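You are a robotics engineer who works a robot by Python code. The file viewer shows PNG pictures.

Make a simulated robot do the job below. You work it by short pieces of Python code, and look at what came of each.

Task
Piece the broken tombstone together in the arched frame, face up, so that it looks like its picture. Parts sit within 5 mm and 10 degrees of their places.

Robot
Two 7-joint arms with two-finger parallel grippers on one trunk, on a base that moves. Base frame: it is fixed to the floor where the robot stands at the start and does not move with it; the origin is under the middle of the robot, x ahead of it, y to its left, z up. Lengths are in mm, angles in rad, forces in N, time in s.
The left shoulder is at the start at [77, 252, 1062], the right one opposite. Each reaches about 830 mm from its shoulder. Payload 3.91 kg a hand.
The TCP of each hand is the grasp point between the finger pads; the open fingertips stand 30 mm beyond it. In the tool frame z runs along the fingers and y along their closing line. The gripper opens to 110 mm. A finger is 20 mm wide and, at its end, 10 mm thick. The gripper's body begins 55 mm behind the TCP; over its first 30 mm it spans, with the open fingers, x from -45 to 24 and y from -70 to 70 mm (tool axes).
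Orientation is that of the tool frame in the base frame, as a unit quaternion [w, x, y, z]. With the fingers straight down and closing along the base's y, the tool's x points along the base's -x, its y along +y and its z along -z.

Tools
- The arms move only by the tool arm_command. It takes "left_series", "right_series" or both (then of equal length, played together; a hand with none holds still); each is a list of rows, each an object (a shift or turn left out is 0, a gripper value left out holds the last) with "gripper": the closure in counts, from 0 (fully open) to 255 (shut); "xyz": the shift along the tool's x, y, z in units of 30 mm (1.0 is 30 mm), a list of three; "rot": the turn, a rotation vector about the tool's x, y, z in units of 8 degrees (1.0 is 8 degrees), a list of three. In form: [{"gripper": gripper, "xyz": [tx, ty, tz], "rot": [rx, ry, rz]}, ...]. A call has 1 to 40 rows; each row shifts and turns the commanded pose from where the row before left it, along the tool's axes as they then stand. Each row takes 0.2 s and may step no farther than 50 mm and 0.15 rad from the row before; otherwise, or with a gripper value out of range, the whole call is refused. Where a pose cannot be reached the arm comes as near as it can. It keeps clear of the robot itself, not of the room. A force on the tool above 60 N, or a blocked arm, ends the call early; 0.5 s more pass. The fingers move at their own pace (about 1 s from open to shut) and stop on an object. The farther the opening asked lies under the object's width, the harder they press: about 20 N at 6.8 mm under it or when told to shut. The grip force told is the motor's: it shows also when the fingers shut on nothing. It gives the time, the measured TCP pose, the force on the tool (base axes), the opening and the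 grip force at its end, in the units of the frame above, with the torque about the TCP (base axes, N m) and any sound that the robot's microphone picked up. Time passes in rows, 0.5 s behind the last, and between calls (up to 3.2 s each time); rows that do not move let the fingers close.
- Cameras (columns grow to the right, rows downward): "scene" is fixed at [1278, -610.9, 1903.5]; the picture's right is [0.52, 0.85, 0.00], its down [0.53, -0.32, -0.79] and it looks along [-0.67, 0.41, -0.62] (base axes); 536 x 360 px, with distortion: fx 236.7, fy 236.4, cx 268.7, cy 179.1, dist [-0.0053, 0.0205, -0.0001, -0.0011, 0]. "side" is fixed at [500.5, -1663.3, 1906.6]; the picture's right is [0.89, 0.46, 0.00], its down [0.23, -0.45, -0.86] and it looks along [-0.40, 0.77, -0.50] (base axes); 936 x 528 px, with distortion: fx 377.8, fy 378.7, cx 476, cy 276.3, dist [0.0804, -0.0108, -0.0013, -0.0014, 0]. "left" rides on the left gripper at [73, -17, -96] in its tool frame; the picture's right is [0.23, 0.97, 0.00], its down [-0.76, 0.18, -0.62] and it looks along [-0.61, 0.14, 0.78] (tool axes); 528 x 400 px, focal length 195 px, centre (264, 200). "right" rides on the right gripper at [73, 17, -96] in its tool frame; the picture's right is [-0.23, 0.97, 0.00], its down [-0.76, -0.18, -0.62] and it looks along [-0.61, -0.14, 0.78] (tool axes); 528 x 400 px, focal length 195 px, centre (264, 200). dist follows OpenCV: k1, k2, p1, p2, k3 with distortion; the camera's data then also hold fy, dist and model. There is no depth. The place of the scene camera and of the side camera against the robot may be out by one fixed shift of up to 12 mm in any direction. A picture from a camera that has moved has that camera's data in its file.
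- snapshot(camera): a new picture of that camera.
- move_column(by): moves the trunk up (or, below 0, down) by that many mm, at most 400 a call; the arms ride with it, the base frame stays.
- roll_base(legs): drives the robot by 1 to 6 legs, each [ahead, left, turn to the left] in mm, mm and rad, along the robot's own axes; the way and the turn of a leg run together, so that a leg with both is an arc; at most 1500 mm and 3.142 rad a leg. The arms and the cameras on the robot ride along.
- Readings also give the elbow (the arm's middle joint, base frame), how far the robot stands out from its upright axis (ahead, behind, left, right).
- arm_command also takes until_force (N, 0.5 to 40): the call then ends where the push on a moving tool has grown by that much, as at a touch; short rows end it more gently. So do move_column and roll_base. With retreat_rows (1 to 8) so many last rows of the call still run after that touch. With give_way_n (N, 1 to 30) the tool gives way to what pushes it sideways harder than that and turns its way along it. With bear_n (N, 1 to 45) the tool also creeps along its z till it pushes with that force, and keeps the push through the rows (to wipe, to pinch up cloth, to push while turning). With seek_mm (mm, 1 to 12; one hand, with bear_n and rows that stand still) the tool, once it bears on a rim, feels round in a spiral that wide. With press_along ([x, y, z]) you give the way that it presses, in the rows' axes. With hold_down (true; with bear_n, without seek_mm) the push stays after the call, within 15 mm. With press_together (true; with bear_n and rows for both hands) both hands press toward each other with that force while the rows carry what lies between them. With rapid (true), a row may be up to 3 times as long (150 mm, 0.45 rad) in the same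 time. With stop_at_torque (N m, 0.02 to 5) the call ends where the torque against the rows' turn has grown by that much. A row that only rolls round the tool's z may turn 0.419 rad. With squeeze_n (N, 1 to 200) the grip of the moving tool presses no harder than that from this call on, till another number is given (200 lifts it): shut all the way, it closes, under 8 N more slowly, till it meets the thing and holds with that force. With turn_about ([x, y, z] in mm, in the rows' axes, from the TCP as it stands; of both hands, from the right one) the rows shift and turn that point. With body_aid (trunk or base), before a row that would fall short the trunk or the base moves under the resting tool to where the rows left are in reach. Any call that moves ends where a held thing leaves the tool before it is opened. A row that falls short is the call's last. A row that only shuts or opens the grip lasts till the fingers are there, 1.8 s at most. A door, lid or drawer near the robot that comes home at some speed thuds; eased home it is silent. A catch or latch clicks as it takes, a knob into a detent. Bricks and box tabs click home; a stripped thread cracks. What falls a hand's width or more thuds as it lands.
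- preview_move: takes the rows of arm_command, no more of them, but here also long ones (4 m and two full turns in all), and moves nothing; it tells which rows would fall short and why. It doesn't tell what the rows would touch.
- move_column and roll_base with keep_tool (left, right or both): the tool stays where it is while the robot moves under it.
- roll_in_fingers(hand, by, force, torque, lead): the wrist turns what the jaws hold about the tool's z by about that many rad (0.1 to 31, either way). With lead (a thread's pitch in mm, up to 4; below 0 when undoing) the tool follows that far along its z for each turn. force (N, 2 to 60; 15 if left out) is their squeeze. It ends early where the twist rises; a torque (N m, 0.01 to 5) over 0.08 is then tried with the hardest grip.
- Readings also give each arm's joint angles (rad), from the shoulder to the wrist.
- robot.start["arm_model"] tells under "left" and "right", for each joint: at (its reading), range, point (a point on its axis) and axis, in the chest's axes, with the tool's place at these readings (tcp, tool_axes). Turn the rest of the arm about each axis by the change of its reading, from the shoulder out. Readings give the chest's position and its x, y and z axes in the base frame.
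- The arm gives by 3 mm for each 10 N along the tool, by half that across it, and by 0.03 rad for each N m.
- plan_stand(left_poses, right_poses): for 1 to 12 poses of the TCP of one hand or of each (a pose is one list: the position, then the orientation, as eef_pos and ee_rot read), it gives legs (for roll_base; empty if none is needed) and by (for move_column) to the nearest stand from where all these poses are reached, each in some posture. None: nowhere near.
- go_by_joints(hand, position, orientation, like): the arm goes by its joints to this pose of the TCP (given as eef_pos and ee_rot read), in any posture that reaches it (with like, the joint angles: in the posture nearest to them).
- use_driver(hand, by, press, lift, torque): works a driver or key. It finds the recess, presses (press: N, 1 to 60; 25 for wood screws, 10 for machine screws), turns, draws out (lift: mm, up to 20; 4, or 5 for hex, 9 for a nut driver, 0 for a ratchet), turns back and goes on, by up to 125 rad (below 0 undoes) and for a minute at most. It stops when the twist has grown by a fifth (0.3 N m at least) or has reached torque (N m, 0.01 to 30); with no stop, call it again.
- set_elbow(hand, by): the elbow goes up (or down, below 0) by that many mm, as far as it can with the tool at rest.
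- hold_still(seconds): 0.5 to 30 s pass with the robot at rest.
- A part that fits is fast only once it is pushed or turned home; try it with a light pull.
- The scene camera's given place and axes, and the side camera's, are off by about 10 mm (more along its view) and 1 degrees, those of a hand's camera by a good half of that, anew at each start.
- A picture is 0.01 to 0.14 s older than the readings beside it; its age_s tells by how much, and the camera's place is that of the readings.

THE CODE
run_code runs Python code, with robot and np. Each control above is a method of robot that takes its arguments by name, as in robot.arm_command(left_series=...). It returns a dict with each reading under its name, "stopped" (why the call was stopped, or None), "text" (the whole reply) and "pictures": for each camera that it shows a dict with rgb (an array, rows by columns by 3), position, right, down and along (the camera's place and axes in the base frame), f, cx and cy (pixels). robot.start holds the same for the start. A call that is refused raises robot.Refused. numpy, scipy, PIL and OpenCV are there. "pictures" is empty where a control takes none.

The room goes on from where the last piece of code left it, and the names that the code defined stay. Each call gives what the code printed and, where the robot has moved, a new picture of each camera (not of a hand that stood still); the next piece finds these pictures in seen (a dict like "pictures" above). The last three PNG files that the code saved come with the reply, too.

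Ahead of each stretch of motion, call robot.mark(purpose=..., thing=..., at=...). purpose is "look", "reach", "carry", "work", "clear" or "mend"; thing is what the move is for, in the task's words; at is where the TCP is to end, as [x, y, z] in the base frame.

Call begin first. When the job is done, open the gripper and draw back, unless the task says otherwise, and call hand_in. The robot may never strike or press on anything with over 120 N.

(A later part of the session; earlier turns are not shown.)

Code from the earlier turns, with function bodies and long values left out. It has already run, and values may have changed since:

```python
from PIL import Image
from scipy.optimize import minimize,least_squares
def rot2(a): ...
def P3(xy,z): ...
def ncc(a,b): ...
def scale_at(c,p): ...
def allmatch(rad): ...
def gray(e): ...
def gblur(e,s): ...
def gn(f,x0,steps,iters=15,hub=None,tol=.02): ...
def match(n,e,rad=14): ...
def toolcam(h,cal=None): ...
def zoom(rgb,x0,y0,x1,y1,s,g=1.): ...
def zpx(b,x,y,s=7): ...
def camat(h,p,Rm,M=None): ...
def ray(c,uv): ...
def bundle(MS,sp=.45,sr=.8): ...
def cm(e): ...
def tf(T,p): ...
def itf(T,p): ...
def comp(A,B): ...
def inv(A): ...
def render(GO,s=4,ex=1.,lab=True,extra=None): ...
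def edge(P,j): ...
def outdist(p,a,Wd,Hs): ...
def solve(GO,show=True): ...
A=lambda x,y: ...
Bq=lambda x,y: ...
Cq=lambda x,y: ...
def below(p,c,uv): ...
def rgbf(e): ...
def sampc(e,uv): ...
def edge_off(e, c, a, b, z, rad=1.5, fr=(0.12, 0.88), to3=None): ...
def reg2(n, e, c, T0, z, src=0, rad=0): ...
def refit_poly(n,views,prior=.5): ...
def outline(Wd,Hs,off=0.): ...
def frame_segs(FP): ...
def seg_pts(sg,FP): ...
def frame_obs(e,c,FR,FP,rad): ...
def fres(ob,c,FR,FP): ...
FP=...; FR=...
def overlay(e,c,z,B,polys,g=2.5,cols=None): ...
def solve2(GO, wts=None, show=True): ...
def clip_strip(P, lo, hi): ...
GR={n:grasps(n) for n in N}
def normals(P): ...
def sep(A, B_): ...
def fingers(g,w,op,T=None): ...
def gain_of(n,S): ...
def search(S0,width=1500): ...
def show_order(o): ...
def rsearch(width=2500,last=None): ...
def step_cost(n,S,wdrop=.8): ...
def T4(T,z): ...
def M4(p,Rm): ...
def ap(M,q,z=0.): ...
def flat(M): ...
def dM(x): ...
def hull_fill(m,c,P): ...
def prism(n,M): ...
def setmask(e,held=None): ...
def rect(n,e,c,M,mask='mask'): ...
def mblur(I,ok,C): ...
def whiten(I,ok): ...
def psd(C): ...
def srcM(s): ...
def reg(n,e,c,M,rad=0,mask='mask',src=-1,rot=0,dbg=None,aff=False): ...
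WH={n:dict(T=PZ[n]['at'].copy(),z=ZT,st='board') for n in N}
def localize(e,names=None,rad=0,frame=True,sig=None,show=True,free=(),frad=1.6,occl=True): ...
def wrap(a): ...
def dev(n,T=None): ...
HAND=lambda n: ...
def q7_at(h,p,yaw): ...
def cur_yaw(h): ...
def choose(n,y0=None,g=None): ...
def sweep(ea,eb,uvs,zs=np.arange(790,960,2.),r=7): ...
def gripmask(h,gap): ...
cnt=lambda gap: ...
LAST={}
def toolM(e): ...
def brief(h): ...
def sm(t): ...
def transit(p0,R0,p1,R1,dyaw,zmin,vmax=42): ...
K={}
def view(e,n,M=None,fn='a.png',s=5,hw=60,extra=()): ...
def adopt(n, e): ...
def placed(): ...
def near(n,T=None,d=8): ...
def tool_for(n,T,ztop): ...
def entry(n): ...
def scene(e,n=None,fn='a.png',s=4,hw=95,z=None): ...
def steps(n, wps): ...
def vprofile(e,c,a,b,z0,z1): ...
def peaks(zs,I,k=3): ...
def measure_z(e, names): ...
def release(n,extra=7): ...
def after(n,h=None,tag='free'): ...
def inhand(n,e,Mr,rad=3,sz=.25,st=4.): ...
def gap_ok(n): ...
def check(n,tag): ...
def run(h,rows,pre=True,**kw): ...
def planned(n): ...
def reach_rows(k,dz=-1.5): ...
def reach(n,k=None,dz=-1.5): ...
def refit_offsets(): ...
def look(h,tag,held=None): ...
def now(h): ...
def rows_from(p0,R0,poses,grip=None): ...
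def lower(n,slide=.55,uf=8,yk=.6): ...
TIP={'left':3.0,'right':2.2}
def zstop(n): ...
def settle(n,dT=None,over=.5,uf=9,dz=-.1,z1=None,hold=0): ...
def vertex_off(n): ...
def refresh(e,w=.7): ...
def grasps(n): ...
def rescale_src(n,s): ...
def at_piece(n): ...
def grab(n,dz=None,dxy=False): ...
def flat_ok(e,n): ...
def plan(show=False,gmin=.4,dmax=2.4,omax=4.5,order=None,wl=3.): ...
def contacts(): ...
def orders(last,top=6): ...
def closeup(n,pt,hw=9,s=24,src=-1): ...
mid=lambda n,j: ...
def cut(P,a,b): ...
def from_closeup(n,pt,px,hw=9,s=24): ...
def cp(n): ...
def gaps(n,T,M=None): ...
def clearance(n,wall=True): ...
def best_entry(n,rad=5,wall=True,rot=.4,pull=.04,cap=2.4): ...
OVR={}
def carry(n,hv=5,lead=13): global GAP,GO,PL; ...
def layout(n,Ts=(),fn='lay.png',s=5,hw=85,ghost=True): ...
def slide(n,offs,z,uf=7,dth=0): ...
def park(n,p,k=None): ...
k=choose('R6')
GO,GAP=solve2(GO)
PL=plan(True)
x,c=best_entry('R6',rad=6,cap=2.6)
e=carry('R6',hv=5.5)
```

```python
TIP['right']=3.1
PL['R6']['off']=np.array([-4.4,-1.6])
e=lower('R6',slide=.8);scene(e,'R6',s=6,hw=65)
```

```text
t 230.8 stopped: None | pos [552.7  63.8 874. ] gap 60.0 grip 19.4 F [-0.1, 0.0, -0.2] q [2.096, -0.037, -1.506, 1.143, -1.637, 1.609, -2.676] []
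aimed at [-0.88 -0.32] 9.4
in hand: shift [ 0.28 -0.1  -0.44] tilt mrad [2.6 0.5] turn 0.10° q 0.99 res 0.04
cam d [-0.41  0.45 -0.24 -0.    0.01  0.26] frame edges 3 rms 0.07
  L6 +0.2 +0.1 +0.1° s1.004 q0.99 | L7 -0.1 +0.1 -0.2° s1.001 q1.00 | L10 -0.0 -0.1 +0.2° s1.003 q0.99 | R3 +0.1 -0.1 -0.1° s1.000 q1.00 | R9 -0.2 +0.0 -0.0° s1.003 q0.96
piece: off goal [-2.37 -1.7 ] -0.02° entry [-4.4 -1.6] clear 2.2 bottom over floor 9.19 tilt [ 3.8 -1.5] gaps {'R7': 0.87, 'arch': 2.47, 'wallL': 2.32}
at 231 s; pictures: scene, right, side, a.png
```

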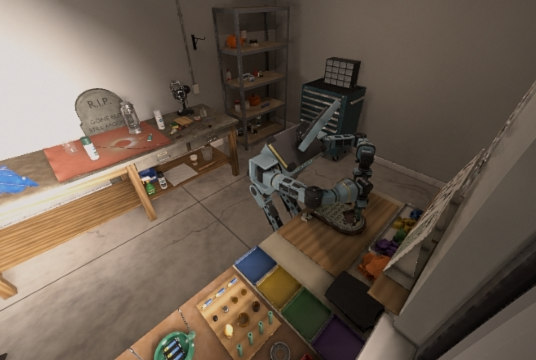

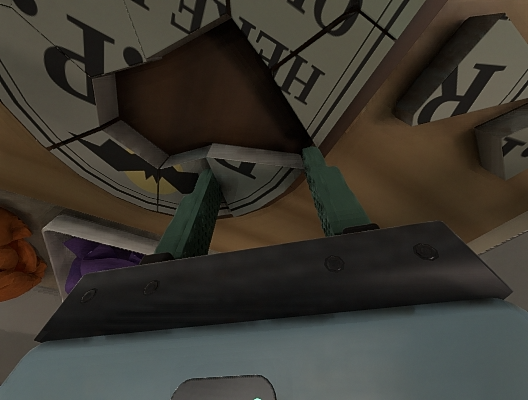

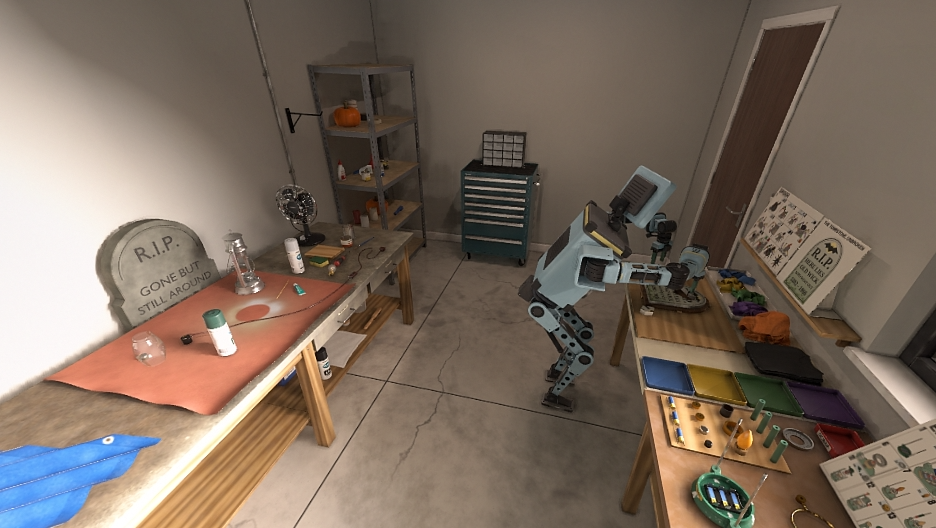

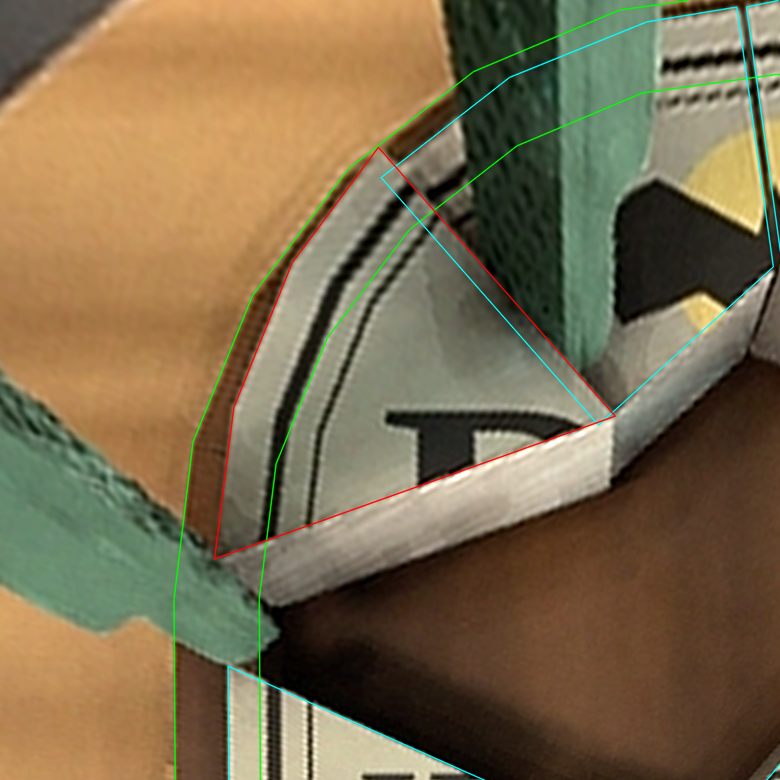

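```python
e=settle('R6',dT=[2.6,1.75,0],over=.4,z1=0);scene(e,'R6',s=6,hw=65)
```

```text
t 231.5 stopped: None | pos [556.5  66.7 874.4] gap 60.0 grip 20.1 F [0.2, 0.0, -0.2] q [2.098, -0.049, -1.506, 1.115, -1.637, 1.607, -2.69] []
asked [2.93 1.97] 0.00° 0 torque [-0.01, -0.01, 0.03]
in hand: shift [ 0.29 -0.11 -0.45] tilt mrad [2.2 0.1] turn 0.07° q 0.99 res 0.04
cam d [ 0.35 -0.75  0.23 -0.45 -0.17  1.19] frame edges 2 rms 0.02
  L6 +0.3 +0.2 +0.1° s1.004 q0.99 | L7 -0.1 +0.2 -0.2° s1.002 q1.00 | L10 -0.0 -0.0 +0.1° s1.003 q0.99 | R3 -0.0 -0.0 -0.2° s0.999 q1.00 | R9 -0.3 -0.0 -0.2° s1.004 q0.96
piece: off goal [1.06 0.42] -0.10° entry [-4.4 -1.6] clear 2.2 bottom over floor 9.63 tilt [ 2.5 -2.1] gaps {'R7': 0.21, 'arch': -0.58, 'wallL': 0.19}
at 232 s; pictures: scene, side, a.png
```

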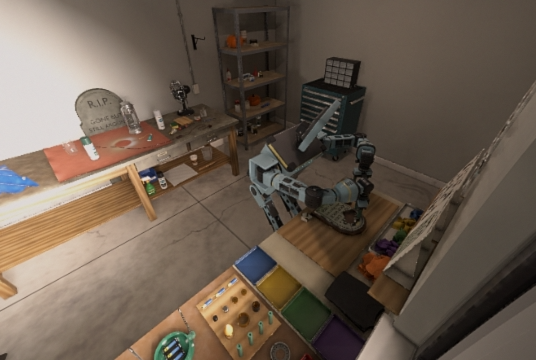

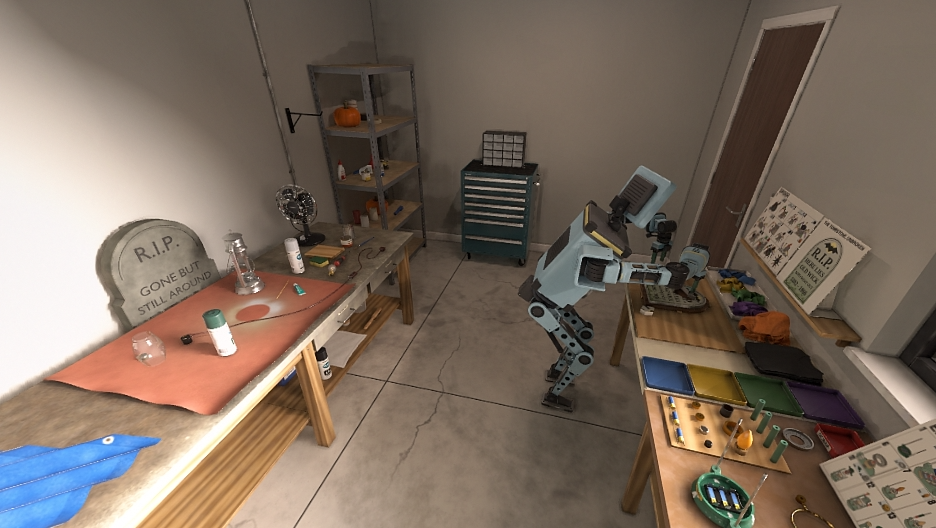

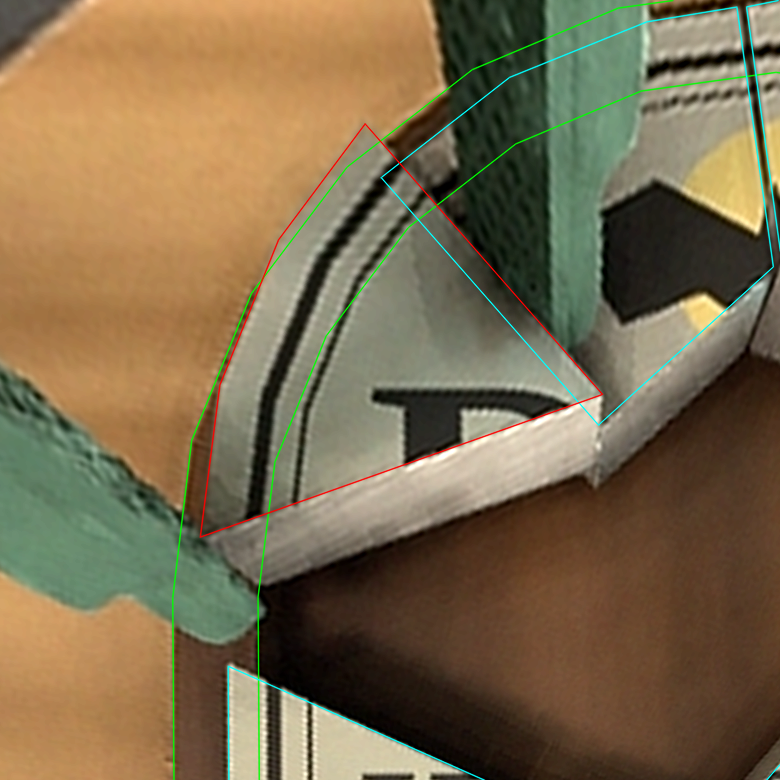

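```python
e=release('R6');print(flat_ok(e,'R6'));refresh(e);scene(e,'R6',s=5,hw=80);PL=plan(True)
```

```text
t 232.9 stopped: None | pos [557.   67.2 903.1] gap 67.0 grip 0.1 F [0.4, 0.6, 0.4] q [2.142, -0.058, -1.48, 1.1, -1.609, 1.648, -2.698] []
cam d [ 0.68 -0.99  0.38 -0.9  -0.55  1.32] frame edges 9 rms 0.31
  L5 +0.1 +0.2 +0.0° s1.002 q1.00 | L6 +0.2 +0.1 +0.1° s1.003 q0.99 | L7 -0.0 +0.1 -0.0° s1.001 q1.00 | L10 -0.0 -0.0 +0.1° s1.002 q0.99 | R3 +0.1 -0.1 -0.1° s1.002 q1.00 | R6 -1.0 -1.0 +0.1° s1.000 q0.99 | R7 +0.1 -0.3 -0.2° s1.005 q0.97 | R9 -0.1 -0.0 -0.1° s1.005 q0.96
R6 from its place [ 0.   -0.61] -0.02° gaps {'R7': 0.18, 'arch': 0.83, 'wallL': 1.25} height {'R6': (839.1, array([2., 5.])), 'R7': (840.0, array([-18.,  13.]))}
True
L6 shift [-1.5  0.2] 0.0° entry [ 0.8 -2.4] clear 2.20
L5 shift [-0.6  0.1] 0.0° entry [ 1.2 -2. ] clear 2.20
R1 shift [-0.3  0.2] -0.0° entry [0. 0.] clear 1.30
squeeze 0.0
at 233 s; pictures: scene, right, side, a.png
```

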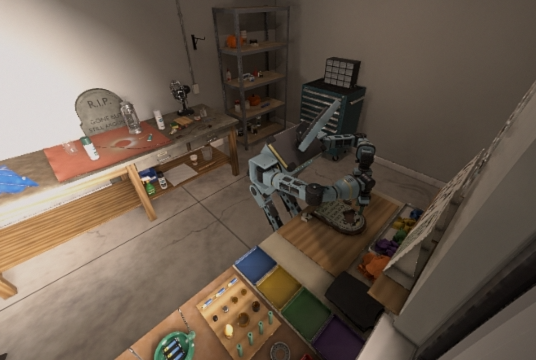

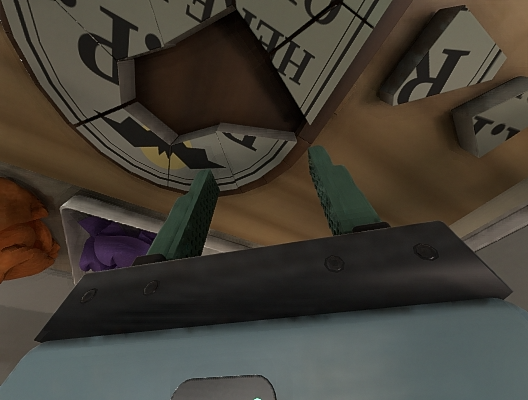

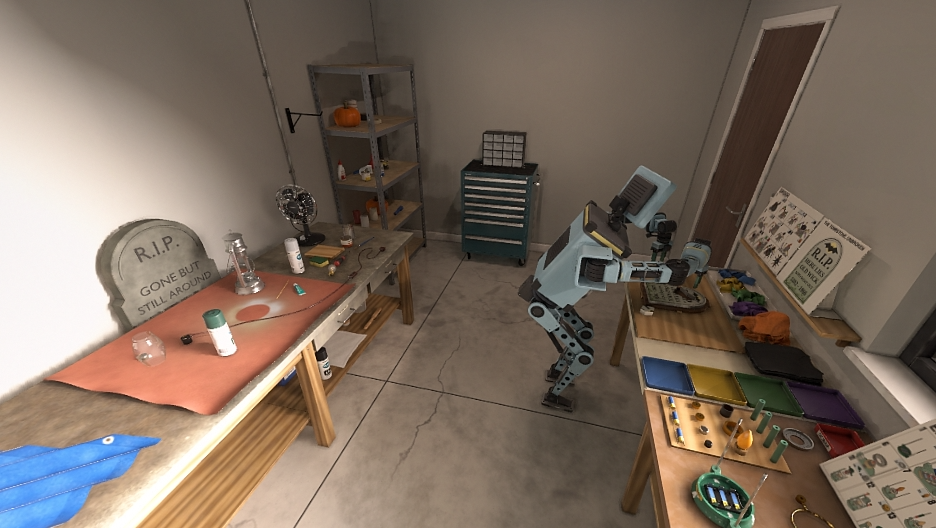

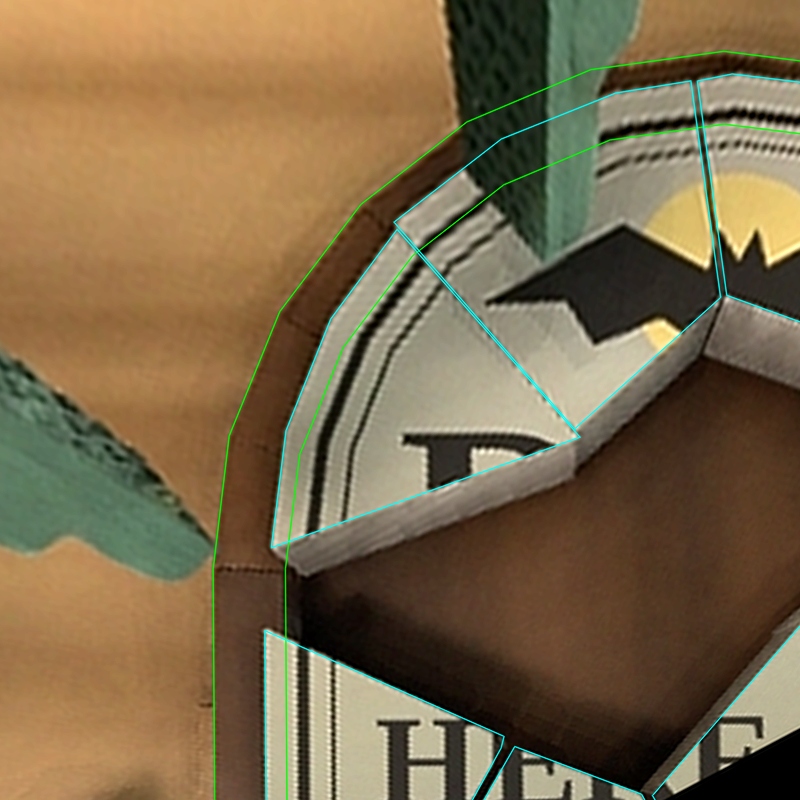

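```python
for g in sorted(GR['R1'],key=lambda g:g['pen'])[:14]:
    k=choose('R1',cur_yaw('right'),g);print(g['j'],g['s'],g['typ'],'pen %.2f w %.1f'%(g['pen'],g['w']),g['g'][:2].round(1),'yaw %.2f -> %.2f'%(k['yaw'],k['yaw']+k['dl']),k['q7'],k['ok'],g['fr'],g['pick'])
for n in('L6','L5'):
  print(n)
  for g in sorted(GR[n],key=lambda g:g['pen'])[:10]:
    k=choose(n,cur_yaw('left'),g);print(g['j'],g['s'],g['typ'],'pen %.2f w %.1f'%(g['pen'],g['w']),g['g'][:2].round(1),'yaw %.2f -> %.2f'%(k['yaw'],k['yaw']+k['dl']),k['q7'],k['ok'],g['fr'],g['pick'],g['block'])
layout('L6',[entry('L6')],hw=75,s=6)
```

```text
2 3.0 A pen 0.00 w 66.0 [ 4.4 -0.4] yaw -0.92 -> 0.08 (np.float64(-0.64), np.float64(-2.07)) True False set()
2 4.0 A pen 0.00 w 66.0 [ 5.  -1.2] yaw -0.92 -> 0.08 (np.float64(-0.65), np.float64(-2.07)) True False set()
2 5.0 A pen 0.00 w 66.0 [ 5.6 -2. ] yaw -0.92 -> 0.08 (np.float64(-0.65), np.float64(-2.07)) True False set()
2 6.0 A pen 0.00 w 66.0 [ 6.2 -2.8] yaw -0.92 -> 0.08 (np.float64(-0.66), np.float64(-2.08)) True False set()
2 7.0 A pen 0.03 w 66.0 [ 6.8 -3.6] yaw -0.92 -> 0.08 (np.float64(-0.66), np.float64(-2.08)) True False set()
2 2.0 A pen 0.07 w 66.0 [3.8 0.4] yaw -0.92 -> 0.08 (np.float64(-0.64), np.float64(-2.06)) True False set()
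1 -4.0 B3 pen 0.10 w 54.9 [0.6 4. ] yaw -1.87 -> -0.87 (np.float64(0.33), np.float64(-1.1)) True False set()
1 -3.0 B3 pen 0.10 w 55.0 [0.4 3. ] yaw -1.87 -> -0.87 (np.float64(0.32), np.float64(-1.1)) True False set()
1 -2.0 B3 pen 0.10 w 55.0 [0.1 2.1] yaw -1.87 -> -0.87 (np.float64(0.32), np.float64(-1.11)) True False set()
1 -1.0 B3 pen 0.10 w 55.1 [-0.2  1.1] yaw -1.87 -> -0.87 (np.float64(0.32), np.float64(-1.11)) True False set()
1 0.0 B3 pen 0.10 w 55.1 [-0.4  0.1] yaw -1.87 -> -0.87 (np.float64(0.32), np.float64(-1.11)) True False set()
1 1.0 B3 pen 0.10 w 55.2 [-0.7 -0.8] yaw -1.87 -> -0.87 (np.float64(0.32), np.float64(-1.11)) True False set()
1 2.0 B3 pen 0.10 w 55.2 [-1.  -1.8] yaw -1.87 -> -0.87 (np.float64(0.31), np.float64(-1.12)) True False set()
1 3.0 B3 pen 0.10 w 55.3 [-1.2 -2.8] yaw -1.87 -> -0.87 (np.float64(0.31), np.float64(-1.12)) True False set()
L6
4 -3.0 A pen 0.00 w 47.9 [-3. -7.] yaw -0.82 -> -1.23 (np.float64(0.55), np.float64(0.03)) True False set() {'R6', 'R4', 'L5', 'L10'}
4 -2.0 A pen 0.00 w 47.9 [-3.7 -6.3] yaw -0.82 -> -1.23 (np.float64(0.55), np.float64(0.03)) True False set() {'R6', 'R4', 'L5', 'L10'}
4 -1.0 A pen 0.00 w 47.9 [-4.4 -5.5] yaw -0.82 -> -1.23 (np.float64(0.55), np.float64(0.03)) True False set() {'R6', 'R4', 'L5', 'L10'}
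4 0.0 A pen 0.00 w 47.9 [-5.1 -4.8] yaw -0.82 -> -1.23 (np.float64(0.55), np.float64(0.03)) True False set() {'R6', 'R4', 'L5', 'L10'}
4 1.0 A pen 0.00 w 47.9 [-5.8 -4.1] yaw -0.82 -> -1.23 (np.float64(0.55), np.float64(0.03)) True False set() {'R6', 'R4', 'L5', 'L10'}
4 -4.0 A pen 0.05 w 47.9 [-2.4 -7.7] yaw -0.82 -> -1.23 (np.float64(0.55), np.float64(0.03)) True False set() {'R6', 'R4', 'L5', 'L10'}
2 -6.0 A pen 0.06 w 55.7 [-6.3  6.5] yaw 0.05 -> -0.36 (np.float64(1.39), np.float64(0.87)) True False set() {'R6', 'L5'}
2 -5.0 A pen 0.06 w 55.7 [-5.3  6.6] yaw 0.05 -> -0.36 (np.float64(1.39), np.float64(0.87)) True False {'L5'} {'R6', 'L5'}
4 2.0 A pen 0.07 w 47.9 [-6.5 -3.3] yaw -0.82 -> -1.23 (np.float64(0.55), np.float64(0.03)) True False set() {'R6', 'R4', 'L5', 'L10'}
2 -7.0 A pen 0.09 w 55.7 [-7.3  6.5] yaw 0.05 -> -0.36 (np.float64(1.39), np.float64(0.87)) True False set() {'R6', 'L5'}
L5
3 8.0 A pen 0.22 w 52.1 [-0.5  8.7] yaw -1.93 -> -2.15 (np.float64(-0.78), np.float64(-0.86)) True False set() {'R4', 'L6', 'R1', 'L10'}
3 9.0 A pen 0.25 w 52.1 [-0.2  9.7] yaw -1.93 -> -2.15 (np.float64(-0.79), np.float64(-0.86)) True False set() {'R4', 'L6', 'R1', 'L10'}
3 7.0 A pen 0.27 w 52.1 [-0.9  7.8] yaw -1.93 -> -2.15 (np.float64(-0.78), np.float64(-0.86)) True False set() {'R4', 'L6', 'R1', 'L10'}
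3 10.0 A pen 0.28 w 52.1 [ 0.2 10.6] yaw -1.93 -> -2.15 (np.float64(-0.79), np.float64(-0.87)) True False set() {'R4', 'L6', 'R1', 'L10'}
3 11.0 A pen 0.31 w 52.1 [ 0.5 11.5] yaw -1.93 -> -2.15 (np.float64(-0.79), np.float64(-0.87)) True False set() {'R4', 'L6', 'R1', 'L10'}
3 12.0 A pen 0.34 w 52.1 [ 0.9 12.5] yaw -1.93 -> -2.15 (np.float64(-0.8), np.float64(-0.87)) True False set() {'R4', 'L6', 'R1', 'L10'}
3 6.0 A pen 0.36 w 52.1 [-1.2  6.9] yaw -1.93 -> -2.15 (np.float64(-0.78), np.float64(-0.86)) True False set() {'R4', 'L6', 'R1', 'L10'}
3 13.0 A pen 0.42 w 52.1 [ 1.2 13.4] yaw -1.93 -> -2.15 (np.float64(-0.8), np.float64(-0.87)) True False set() {'R4', 'L6', 'R1', 'L10'}
3 5.0 A pen 0.48 w 52.1 [-1.6  5.9] yaw -1.93 -> -2.15 (np.float64(-0.77), np.float64(-0.85)) True False set() {'R4', 'L6', 'R1', 'L10'}
3 14.0 A pen 0.57 w 52.1 [ 1.6 14.4] yaw -1.93 -> -2.15 (np.float64(-0.8), np.float64(-0.87)) True False set() {'R4', 'L6', 'R1', 'L10'}
at 233 s; pictures: lay.png
```

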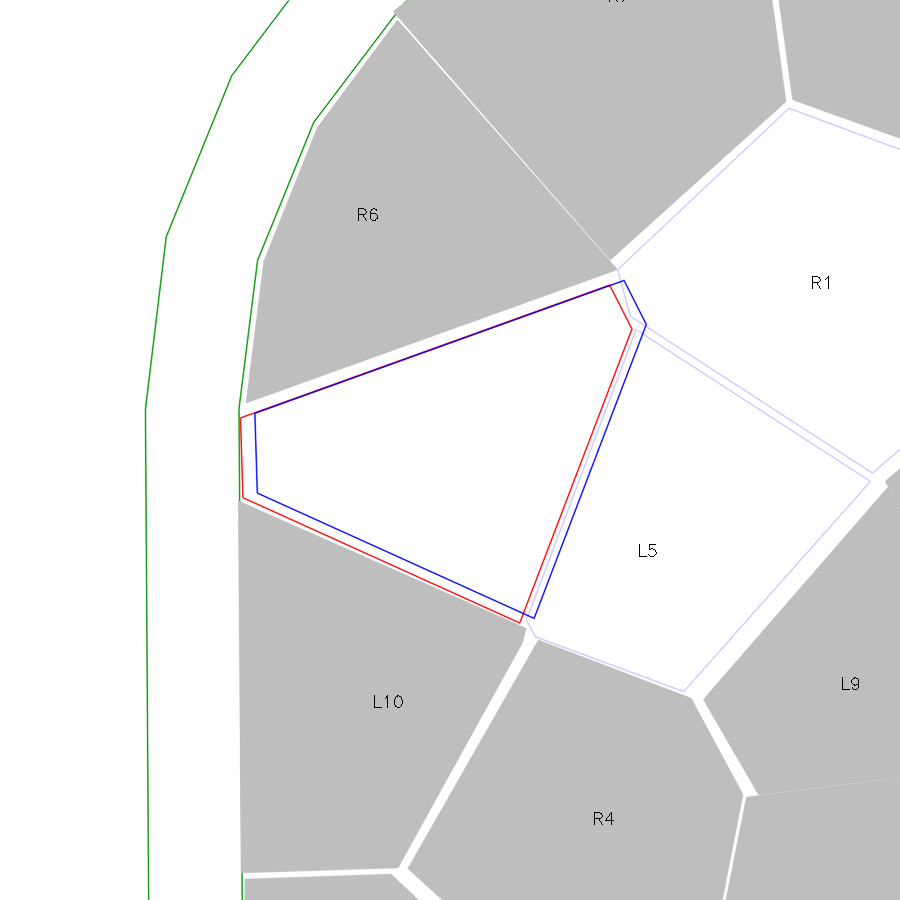

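```python
k=planned('R1');print({a:b for a,b in k.items() if a!='g'},k['g'])
e=reach('R1',k,dz=.2);view(e,'R1',fn='b.png')
k=choose('L6');print({a:b for a,b in k.items() if a!='g'},k['g'])
e=reach('L6',k,dz=.6);view(e,'L6')
```

```text
{'n': 'R1', 'h': 'right', 'drop': True, 'p': array([ 353.77131738, -166.8821023 ,  854.05276722]), 'yaw': np.float64(-0.9221163759662088), 'dl': np.float64(1.0035231406891816), 'q7': (np.float64(-0.64), np.float64(-2.07)), 'ok': True, 'pb': array([561.74381964,  -5.75760666])} {'j': 2, 's': np.float64(3.0), 'typ': 'A', 'pen': 0.0, 'w': np.float64(65.9568352993553), 'g': array([ 4.40079056, -0.42832987, -0.92211638]), 'pick': set(), 'fr': np.False_, 'block': {'R6', 'L6', 'R3', 'L5', 'R7', 'R9'}}
R1 yaw -0.92 -> 0.08 A 2 3.0 drop
t 236.8 stopped: None | pos [ 351.6 -167.5  854.6] gap 80.0 grip 0.1 F [-0.4, -0.2, 0.3] q [2.019, 0.822, -1.513, 2.398, -1.642, 1.611, -0.644] []
cam d [ 0.26 -0.49 -0.28 -0.07 -0.08 -0.5 ] frame edges 7 rms 0.27
  L4 -0.1 +0.2 -0.0° s1.001 q0.99 | L8 +0.1 +0.1 +0.1° s1.001 q0.98 | R1 +0.5 +0.1 +0.0° s1.000 q0.99
grip point in tool axes [ 0.13  1.45 -0.54] turn -0.2° tilt [-2.6 -1.1] tool [ 353.2 -167.8  853.5] aim [ 353.8 -166.9  854.1]
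contacts along the pads [[-1.9], [16.1, -10.1]]
{'n': 'L6', 'h': 'left', 'drop': True, 'p': array([444.17924759, 147.24015792, 854.05276722]), 'yaw': np.float64(-0.8152719121369802), 'dl': np.float64(-0.41003999878244235), 'q7': (np.float64(0.55), np.float64(0.03)), 'ok': True, 'pb': array([525.4614895 ,  49.94576907])} {'j': 4, 's': np.float64(-3.0), 'typ': 'A', 'pen': 0.0, 'w': np.float64(47.91937325612464), 'g': array([-3.03869919, -6.9837369 ,  2.32632074]), 'pick': set(), 'fr': np.False_, 'block': {'R6', 'R4', 'L5', 'L10'}}
L6 yaw -0.82 -> -1.23 A 4 -3.0 drop
t 239.1 stopped: None | pos [444.  148.  854.9] gap 62.6 grip 0.0 F [0.2, 0.2, 0.5] q [2.019, 0.686, -1.484, 2.049, 1.501, -1.627, 0.538] []
cam d [ 0.36 -0.43  0.99 -0.4   0.21  0.43] frame edges 6 rms 0.20
  L2 -0.0 +0.2 -0.0° s1.001 q0.95 | L5 +0.1 -0.0 -0.0° s0.999 q1.00 | L6 +0.2 -0.0 +0.0° s1.002 q0.99 | L8 -0.2 -0.0 +0.0° s0.998 q0.94 | R10 -0.2 -0.1 -0.0° s0.998 q0.98
cam d [ 0.02 -0.03  0.22 -0.3   0.2   0.36] frame edges 6 rms 0.19
  L2 -0.0 +0.2 -0.1° s1.001 q0.95 | L5 +0.1 -0.0 -0.0° s0.999 q1.00 | L6 +0.2 -0.1 +0.0° s1.002 q0.99 | L8 -0.1 -0.1 +0.0° s0.998 q0.94 | R10 -0.2 -0.2 -0.0° s0.998 q0.98
grip point in tool axes [-0.58 -0.91  0.46] turn -0.2° tilt [-3.2  2.4] tool [444.7 148.2 854.5] aim [444.2 147.2 854.1]
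contacts along the pads [[33.6, -31.8], [1.2]]
at 239 s; pictures: scene, right, left, side, b.png, a.png
```

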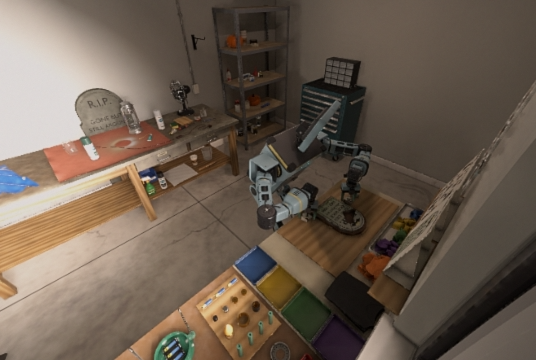

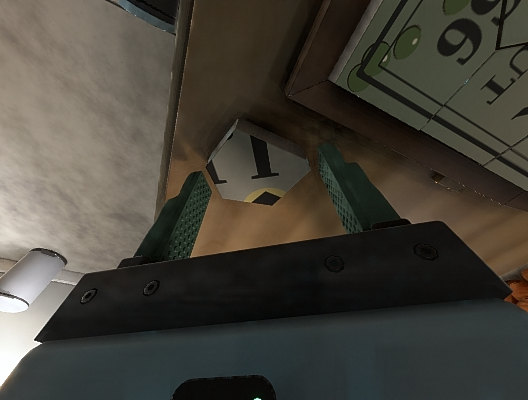

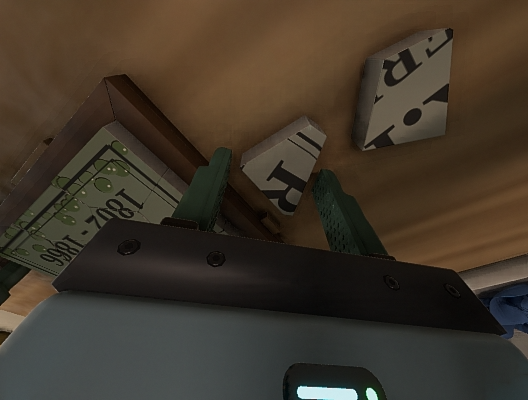

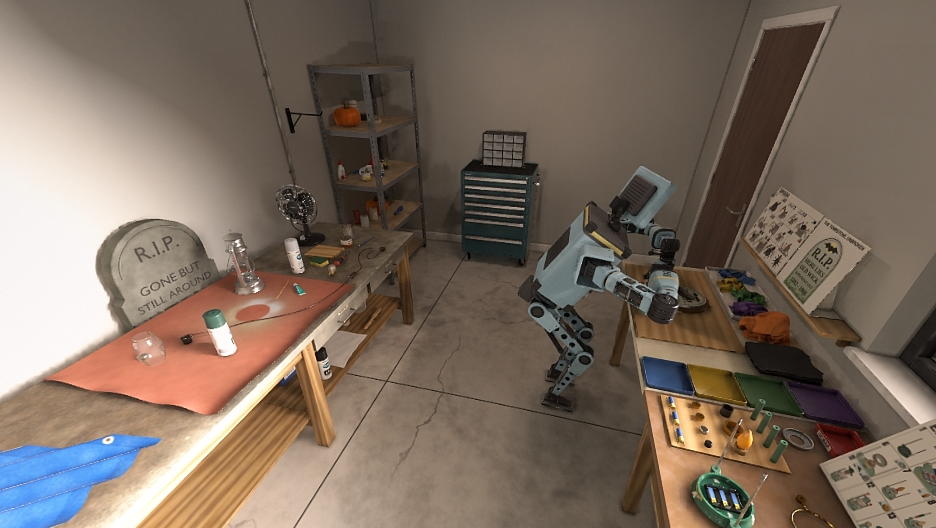

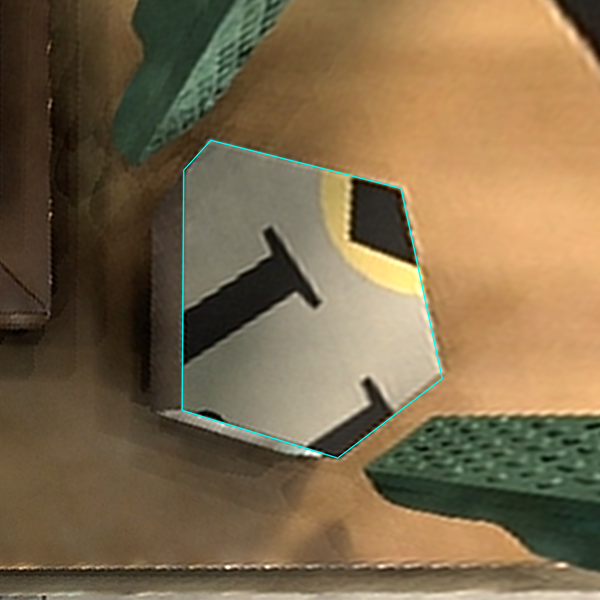

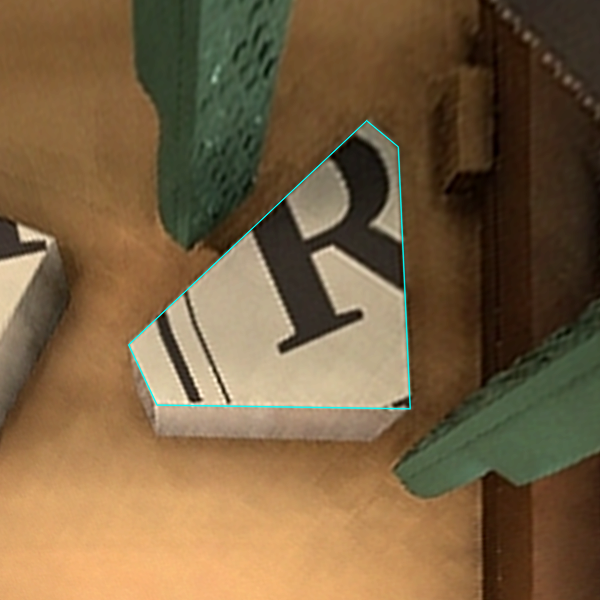

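```python
e=grab('L6');print(gap_ok('L6'))
GO,GAP=solve2(GO);PL=plan(True);x,c=best_entry('L6',rad=7,cap=2.8);print('best entry',x.round(2),c,'plan',PL['L6']['off'],gaps('L6',entry('L6')),gaps('L6',PL['L6']['T']))
layout('L6',[PL['L6']['T']+x],hw=75,s=6)
```

```text
outline moved by [0.1 0.1 0.  0.3 0.2]
t 240.0 stopped: None | pos [444.  148.  854.8] gap 47.1 grip 19.5 F [-0.3, -0.1, 0.3] q [2.019, 0.686, -1.484, 2.049, 1.501, -1.627, 0.538] ['left_mean force: [-0.07, -0.45, 0.38]', 'right_mean force: [0.12, 0.11, 0.15]']
cam d [ 0.38 -0.34  0.99 -0.46  0.16  0.5 ] frame edges 0 rms 0.00
  L2 +0.0 +0.2 -0.0° s1.000 q0.95 | L5 +0.1 +0.0 -0.0° s0.999 q1.00 | L8 -0.1 -0.0 +0.0° s0.999 q0.94 | R10 -0.2 -0.1 -0.0° s0.998 q0.98
in hand: shift [ 0.82  0.64 -0.1 ] tilt mrad [-1.4 -0.8] turn -0.00° q 1.00 res 0.02
piece top at [448.24 154.93 830.93] tilt [-0.7  1.5] width 47.9 depth 6.4
True
gap 1.03 rms 0.19
L6 shift [-1.6  0.2] 0.1° entry [ 0.8 -2.2] clear 2.20
L5 shift [-0.6  0.1] -0.0° entry [ 1.1 -2.1] clear 2.20
R1 shift [-0.3  0.2] 0.0° entry [0. 0.] clear 1.30
squeeze 0.0
best entry [ 0.79 -4.01  0.  ] 2.8003400555274993 plan [ 0.83618227 -2.23089802] {'L10': 2.11, 'R4': 3.21, 'R6': 2.15, 'R7': 4.09, 'arch': 2.53, 'wallL': 2.45} {'L10': 0.44, 'R4': 3.98, 'R6': 2.19, 'R7': 4.13, 'arch': 0.42, 'wallL': 0.22}
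at 240 s; pictures: scene, left, side, lay.png
```

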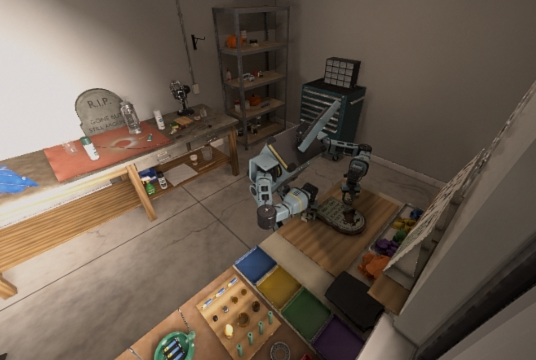

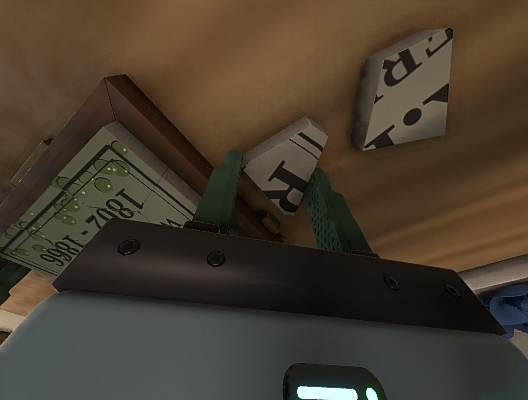

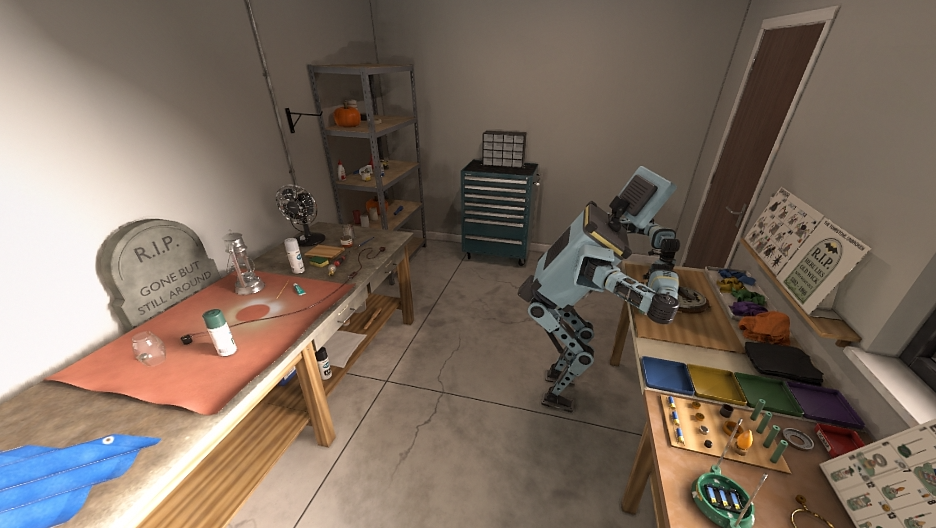

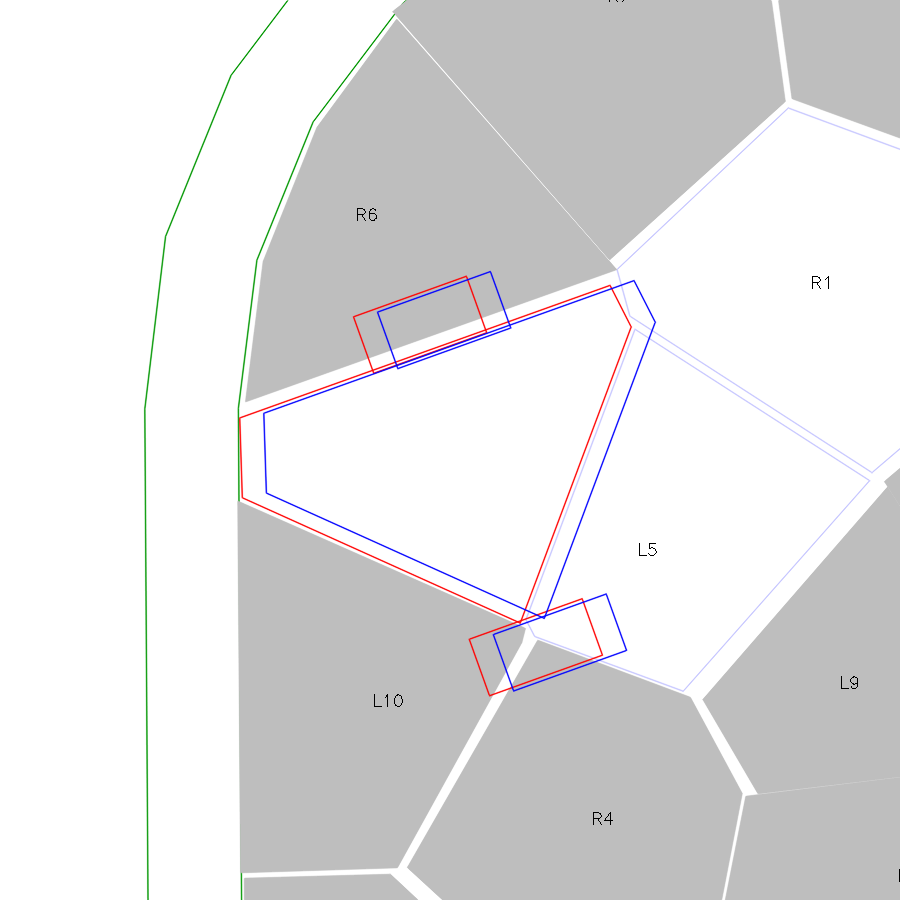

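```python
O=tf(FR,outline(FP['W'],FP['Hs']));Nn=normals(O);On=(O*Nn).sum(1)
def PP(n,d): return tf(comp(FR,GO[n]+np.asarray(d)*[1,1,1/25]),cp(n))
FX={m:tf(WH[m]['T'],cp(m)) for m in placed()}
def r1gaps(d6,d5,d1):
    P=PP('R1',d1);g={m:sep(P,FX[m]) for m in('R3','R9','R7','R6','L7','L9')};g['L6']=sep(P,PP('L6',d6));g['L5']=sep(P,PP('L5',d5));return g
def best_r1(d6,d5):
    o=minimize(lambda x:-min(r1gaps(d6,d5,x).values()),[0,0,0],method='Nelder-Mead',options=dict(initial_simplex=np.r_[[[0,0,0]],np.eye(3)*.5],xatol=.01,fatol=.003));return o.x,-o.fun
for d6 in([-1.6,.2,0],[-.8,.3,0],[0,.3,0]):
    P6=PP('L6',d6);print('L6',d6,{m:round(sep(P6,FX[m]),2) for m in('L10','R6','R4')},round((On-(P6@Nn.T).max(0)).min(),2))
    for d5 in([-.6,.1,0],[-.9,-.3,0],[-1,-1,0]):
        P5=PP('L5',d5);x,c=best_r1(d6,d5)
        print('   L5',d5,{m:round(sep(P5,FX[m]),2) for m in('L10','R4','L9','L7')},'L6',round(sep(P5,P6),2),'R1',x.round(2),round(c,2),{a:round(b,1) for a,b in r1gaps(d6,d5,x).items()})
```

```text
L6 [-1.6, 0.2, 0] {'L10': np.float64(0.39), 'R6': np.float64(2.17), 'R4': np.float64(4.01)} 0.19
   L5 [-0.6, 0.1, 0] {'L10': np.float64(0.79), 'R4': np.float64(0.37), 'L9': np.float64(2.98), 'L7': np.float64(2.09)} L6 0.74 R1 [-0.02 -0.33  0.64] 0.94 {'R3': np.float64(0.9), 'R9': np.float64(1.0), 'R7': np.float64(1.0), 'R6': np.float64(0.9), 'L7': np.float64(1.9), 'L9': np.float64(3.0), 'L6': np.float64(0.9), 'L5': np.float64(1.3)}
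   L5 [-0.9, -0.3, 0] {'L10': np.float64(1.01), 'R4': np.float64(0.23), 'L9': np.float64(2.48), 'L7': np.float64(1.91)} L6 1.22 R1 [-0.02 -0.33  0.64] 0.94 {'R3': np.float64(0.9), 'R9': np.float64(1.0), 'R7': np.float64(1.0), 'R6': np.float64(0.9), 'L7': np.float64(1.9), 'L9': np.float64(3.0), 'L6': np.float64(0.9), 'L5': np.float64(1.3)}
   L5 [-1, -1, 0] {'L10': np.float64(1.58), 'R4': np.float64(0.39), 'L9': np.float64(1.89), 'L7': np.float64(1.37)} L6 1.91 R1 [-0.02 -0.33  0.65] 0.94 {'R3': np.float64(0.9), 'R9': np.float64(1.0), 'R7': np.float64(1.0), 'R6': np.float64(0.9), 'L7': np.float64(1.9), 'L9': np.float64(3.0), 'L6': np.float64(0.9), 'L5': np.float64(1.0)}
L6 [-0.8, 0.3, 0] {'L10': np.float64(1.08), 'R6': np.float64(1.38), 'R4': np.float64(4.5)} 0.09
   L5 [-0.6, 0.1, 0] {'L10': np.float64(0.79), 'R4': np.float64(0.37), 'L9': np.float64(2.98), 'L7': np.float64(2.09)} L6 1.12 R1 [ 0.43 -0.4   0.33] 0.68 {'R3': np.float64(0.7), 'R9': np.float64(0.8), 'R7': np.float64(0.9), 'R6': np.float64(0.7), 'L7': np.float64(2.4), 'L9': np.float64(3.5), 'L6': np.float64(1.1), 'L5': np.float64(2.0)}
   L5 [-0.9, -0.3, 0] {'L10': np.float64(1.01), 'R4': np.float64(0.23), 'L9': np.float64(2.48), 'L7': np.float64(1.91)} L6 1.6 R1 [ 0.43 -0.4   0.33] 0.68 {'R3': np.float64(0.7), 'R9': np.float64(0.8), 'R7': np.float64(0.9), 'R6': np.float64(0.7), 'L7': np.float64(2.4), 'L9': np.float64(3.5), 'L6': np.float64(1.1), 'L5': np.float64(2.0)}
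   L5 [-1, -1, 0] {'L10': np.float64(1.58), 'R4': np.float64(0.39), 'L9': np.float64(1.89), 'L7': np.float64(1.37)} L6 2.29 R1 [ 0.43 -0.4   0.33] 0.68 {'R3': np.float64(0.7), 'R9': np.float64(0.8), 'R7': np.float64(0.9), 'R6': np.float64(0.7), 'L7': np.float64(2.4), 'L9': np.float64(3.5), 'L6': np.float64(1.1), 'L5': np.float64(1.7)}
L6 [0, 0.3, 0] {'L10': np.float64(1.81), 'R6': np.float64(0.62), 'R4': np.float64(4.9)} 0.09
   L5 [-0.6, 0.1, 0] {'L10': np.float64(0.79), 'R4': np.float64(0.37), 'L9': np.float64(2.98), 'L7': np.float64(2.09)} L6 1.41 R1 [ 0.5  -0.34  0.24] 0.69 {'R3': np.float64(0.7), 'R9': np.float64(0.8), 'R7': np.float64(0.8), 'R6': np.float64(0.7), 'L7': np.float64(2.6), 'L9': np.float64(3.7), 'L6': np.float64(0.7), 'L5': np.float64(2.1)}
   L5 [-0.9, -0.3, 0] {'L10': np.float64(1.01), 'R4': np.float64(0.23), 'L9': np.float64(2.48), 'L7': np.float64(1.91)} L6 1.89 R1 [ 0.5  -0.34  0.24] 0.69 {'R3': np.float64(0.7), 'R9': np.float64(0.8), 'R7': np.float64(0.8), 'R6': np.float64(0.7), 'L7': np.float64(2.6), 'L9': np.float64(3.7), 'L6': np.float64(0.7), 'L5': np.float64(2.1)}
   L5 [-1, -1, 0] {'L10': np.float64(1.58), 'R4': np.float64(0.39), 'L9': np.float64(1.89), 'L7': np.float64(1.37)} L6 2.58 R1 [ 0.5  -0.34  0.24] 0.69 {'R3': np.float64(0.7), 'R9': np.float64(0.8), 'R7': np.float64(0.8), 'R6': np.float64(0.7), 'L7': np.float64(2.6), 'L9': np.float64(3.7), 'L6': np.float64(0.7), 'L5': np.float64(1.8)}
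at 240 s; pictures: none, as the robot has not moved
```

```python
def vnear(n,pw):
    T=WH[n]['T'] if WH[n]['st']=='placed' else PL[n]['T'];return (np.asarray(pw)-T[:2])@rot2(T[2])
P=FX['R6'];tip=P[np.argmin(P[:,1])];print(tip)
adopt('R1',K['R1']['e0'])
ims=[closeup(n,vnear(n,tip+[-2,0]),hw=9,s=20) for n in('R6','R7','L6','R1')]
e=[x for x in [LAST.get('right')] if x is not None]
Image.fromarray(np.vstack([np.hstack(ims[:2]),np.hstack(ims[2:])])).save('c.png')
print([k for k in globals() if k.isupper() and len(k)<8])
```

```text
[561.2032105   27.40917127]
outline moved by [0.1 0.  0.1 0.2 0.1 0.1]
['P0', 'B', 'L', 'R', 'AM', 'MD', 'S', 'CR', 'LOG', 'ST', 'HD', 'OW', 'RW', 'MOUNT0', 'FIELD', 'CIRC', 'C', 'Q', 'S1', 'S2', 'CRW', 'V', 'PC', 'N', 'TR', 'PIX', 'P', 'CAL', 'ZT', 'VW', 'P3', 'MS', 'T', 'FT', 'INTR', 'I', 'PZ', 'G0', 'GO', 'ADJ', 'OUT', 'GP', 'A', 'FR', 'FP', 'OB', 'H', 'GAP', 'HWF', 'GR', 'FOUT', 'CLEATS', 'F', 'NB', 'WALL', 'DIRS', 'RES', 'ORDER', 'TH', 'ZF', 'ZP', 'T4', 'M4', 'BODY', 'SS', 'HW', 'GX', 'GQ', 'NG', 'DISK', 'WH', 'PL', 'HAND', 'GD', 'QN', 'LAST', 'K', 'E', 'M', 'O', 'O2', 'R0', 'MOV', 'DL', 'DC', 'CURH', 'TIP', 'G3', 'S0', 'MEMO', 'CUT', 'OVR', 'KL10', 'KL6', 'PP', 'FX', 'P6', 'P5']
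at 240 s; pictures: c.png
```

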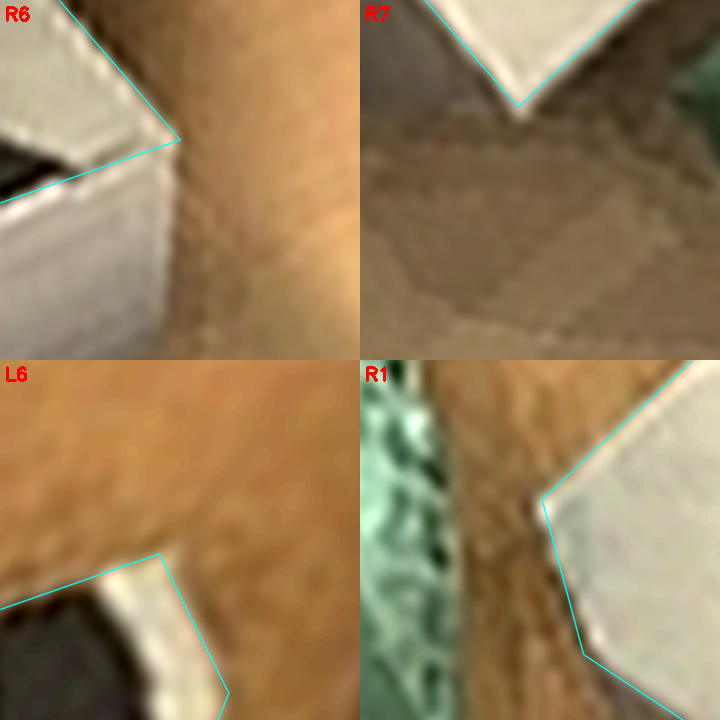

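```python
OVR['L6']={'off':[.8,-4.0]}
e=carry('L6',hv=5.5);scene(e,'L6');print(gaps('L6',entry('L6')),gaps('L6',PL['L6']['T']))
```

```text
t 242.4 stopped: None | pos [523.3  44.4 889.7] gap 47.1 grip 19.5 F [0.0, 0.4, -0.7] q [2.091, 0.305, -1.456, 1.564, 1.531, -1.676, 0.026] []
in hand: shift [ 0.11 -0.05 -0.22] tilt mrad [-3.  -1.9] turn 0.04° q 1.00 res 0.04
cam d [ 0.54 -0.93 -0.52 -0.14  0.25  1.58] frame edges 10 rms 0.34
  L1 -0.1 +0.1 -0.1° s1.001 q0.99 | L2 -0.0 +0.1 -0.1° s1.001 q0.97 | L4 -0.2 -0.0 -0.2° s0.999 q0.98 | L8 -0.2 -0.1 -0.0° s1.001 q0.97 | L10 +0.1 -0.1 -0.1° s1.002 q0.99 | R1 -0.2 +0.0 +0.1° s0.995 q0.90 | R2 -0.0 +0.1 +0.0° s1.001 q0.99 | R4 -0.0 -0.1 -0.1° s1.001 q0.99 | R5 -0.1 -0.1 -0.2° s1.003 q0.99 | R6 +0.3 -0.3 -0.3° s0.992 q0.99 | R8 -0.1 +0.2 -0.0° s1.001 q0.99 | R10 -0.2 -0.0 -0.0° s1.000 q0.98
piece: off goal [ 0.74 -5.76] 0.04° entry [ 0.8 -4. ] clear 2.2 bottom over floor 27.94 tilt [-0.2  5.9] gaps {'L10': 3.65, 'R4': 4.55, 'R6': 3.25, 'R7': 5.18, 'wallL': 5.98}
{'L10': 2.97, 'R4': 3.97, 'R6': 2.61, 'R7': 4.55, 'arch': 4.27, 'wallL': 4.22} {'L10': 0.61, 'R4': 4.07, 'R6': 2.01, 'R7': 3.95, 'arch': 0.4, 'wallL': 0.21}
at 242 s; pictures: scene, left, side, a.png
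```

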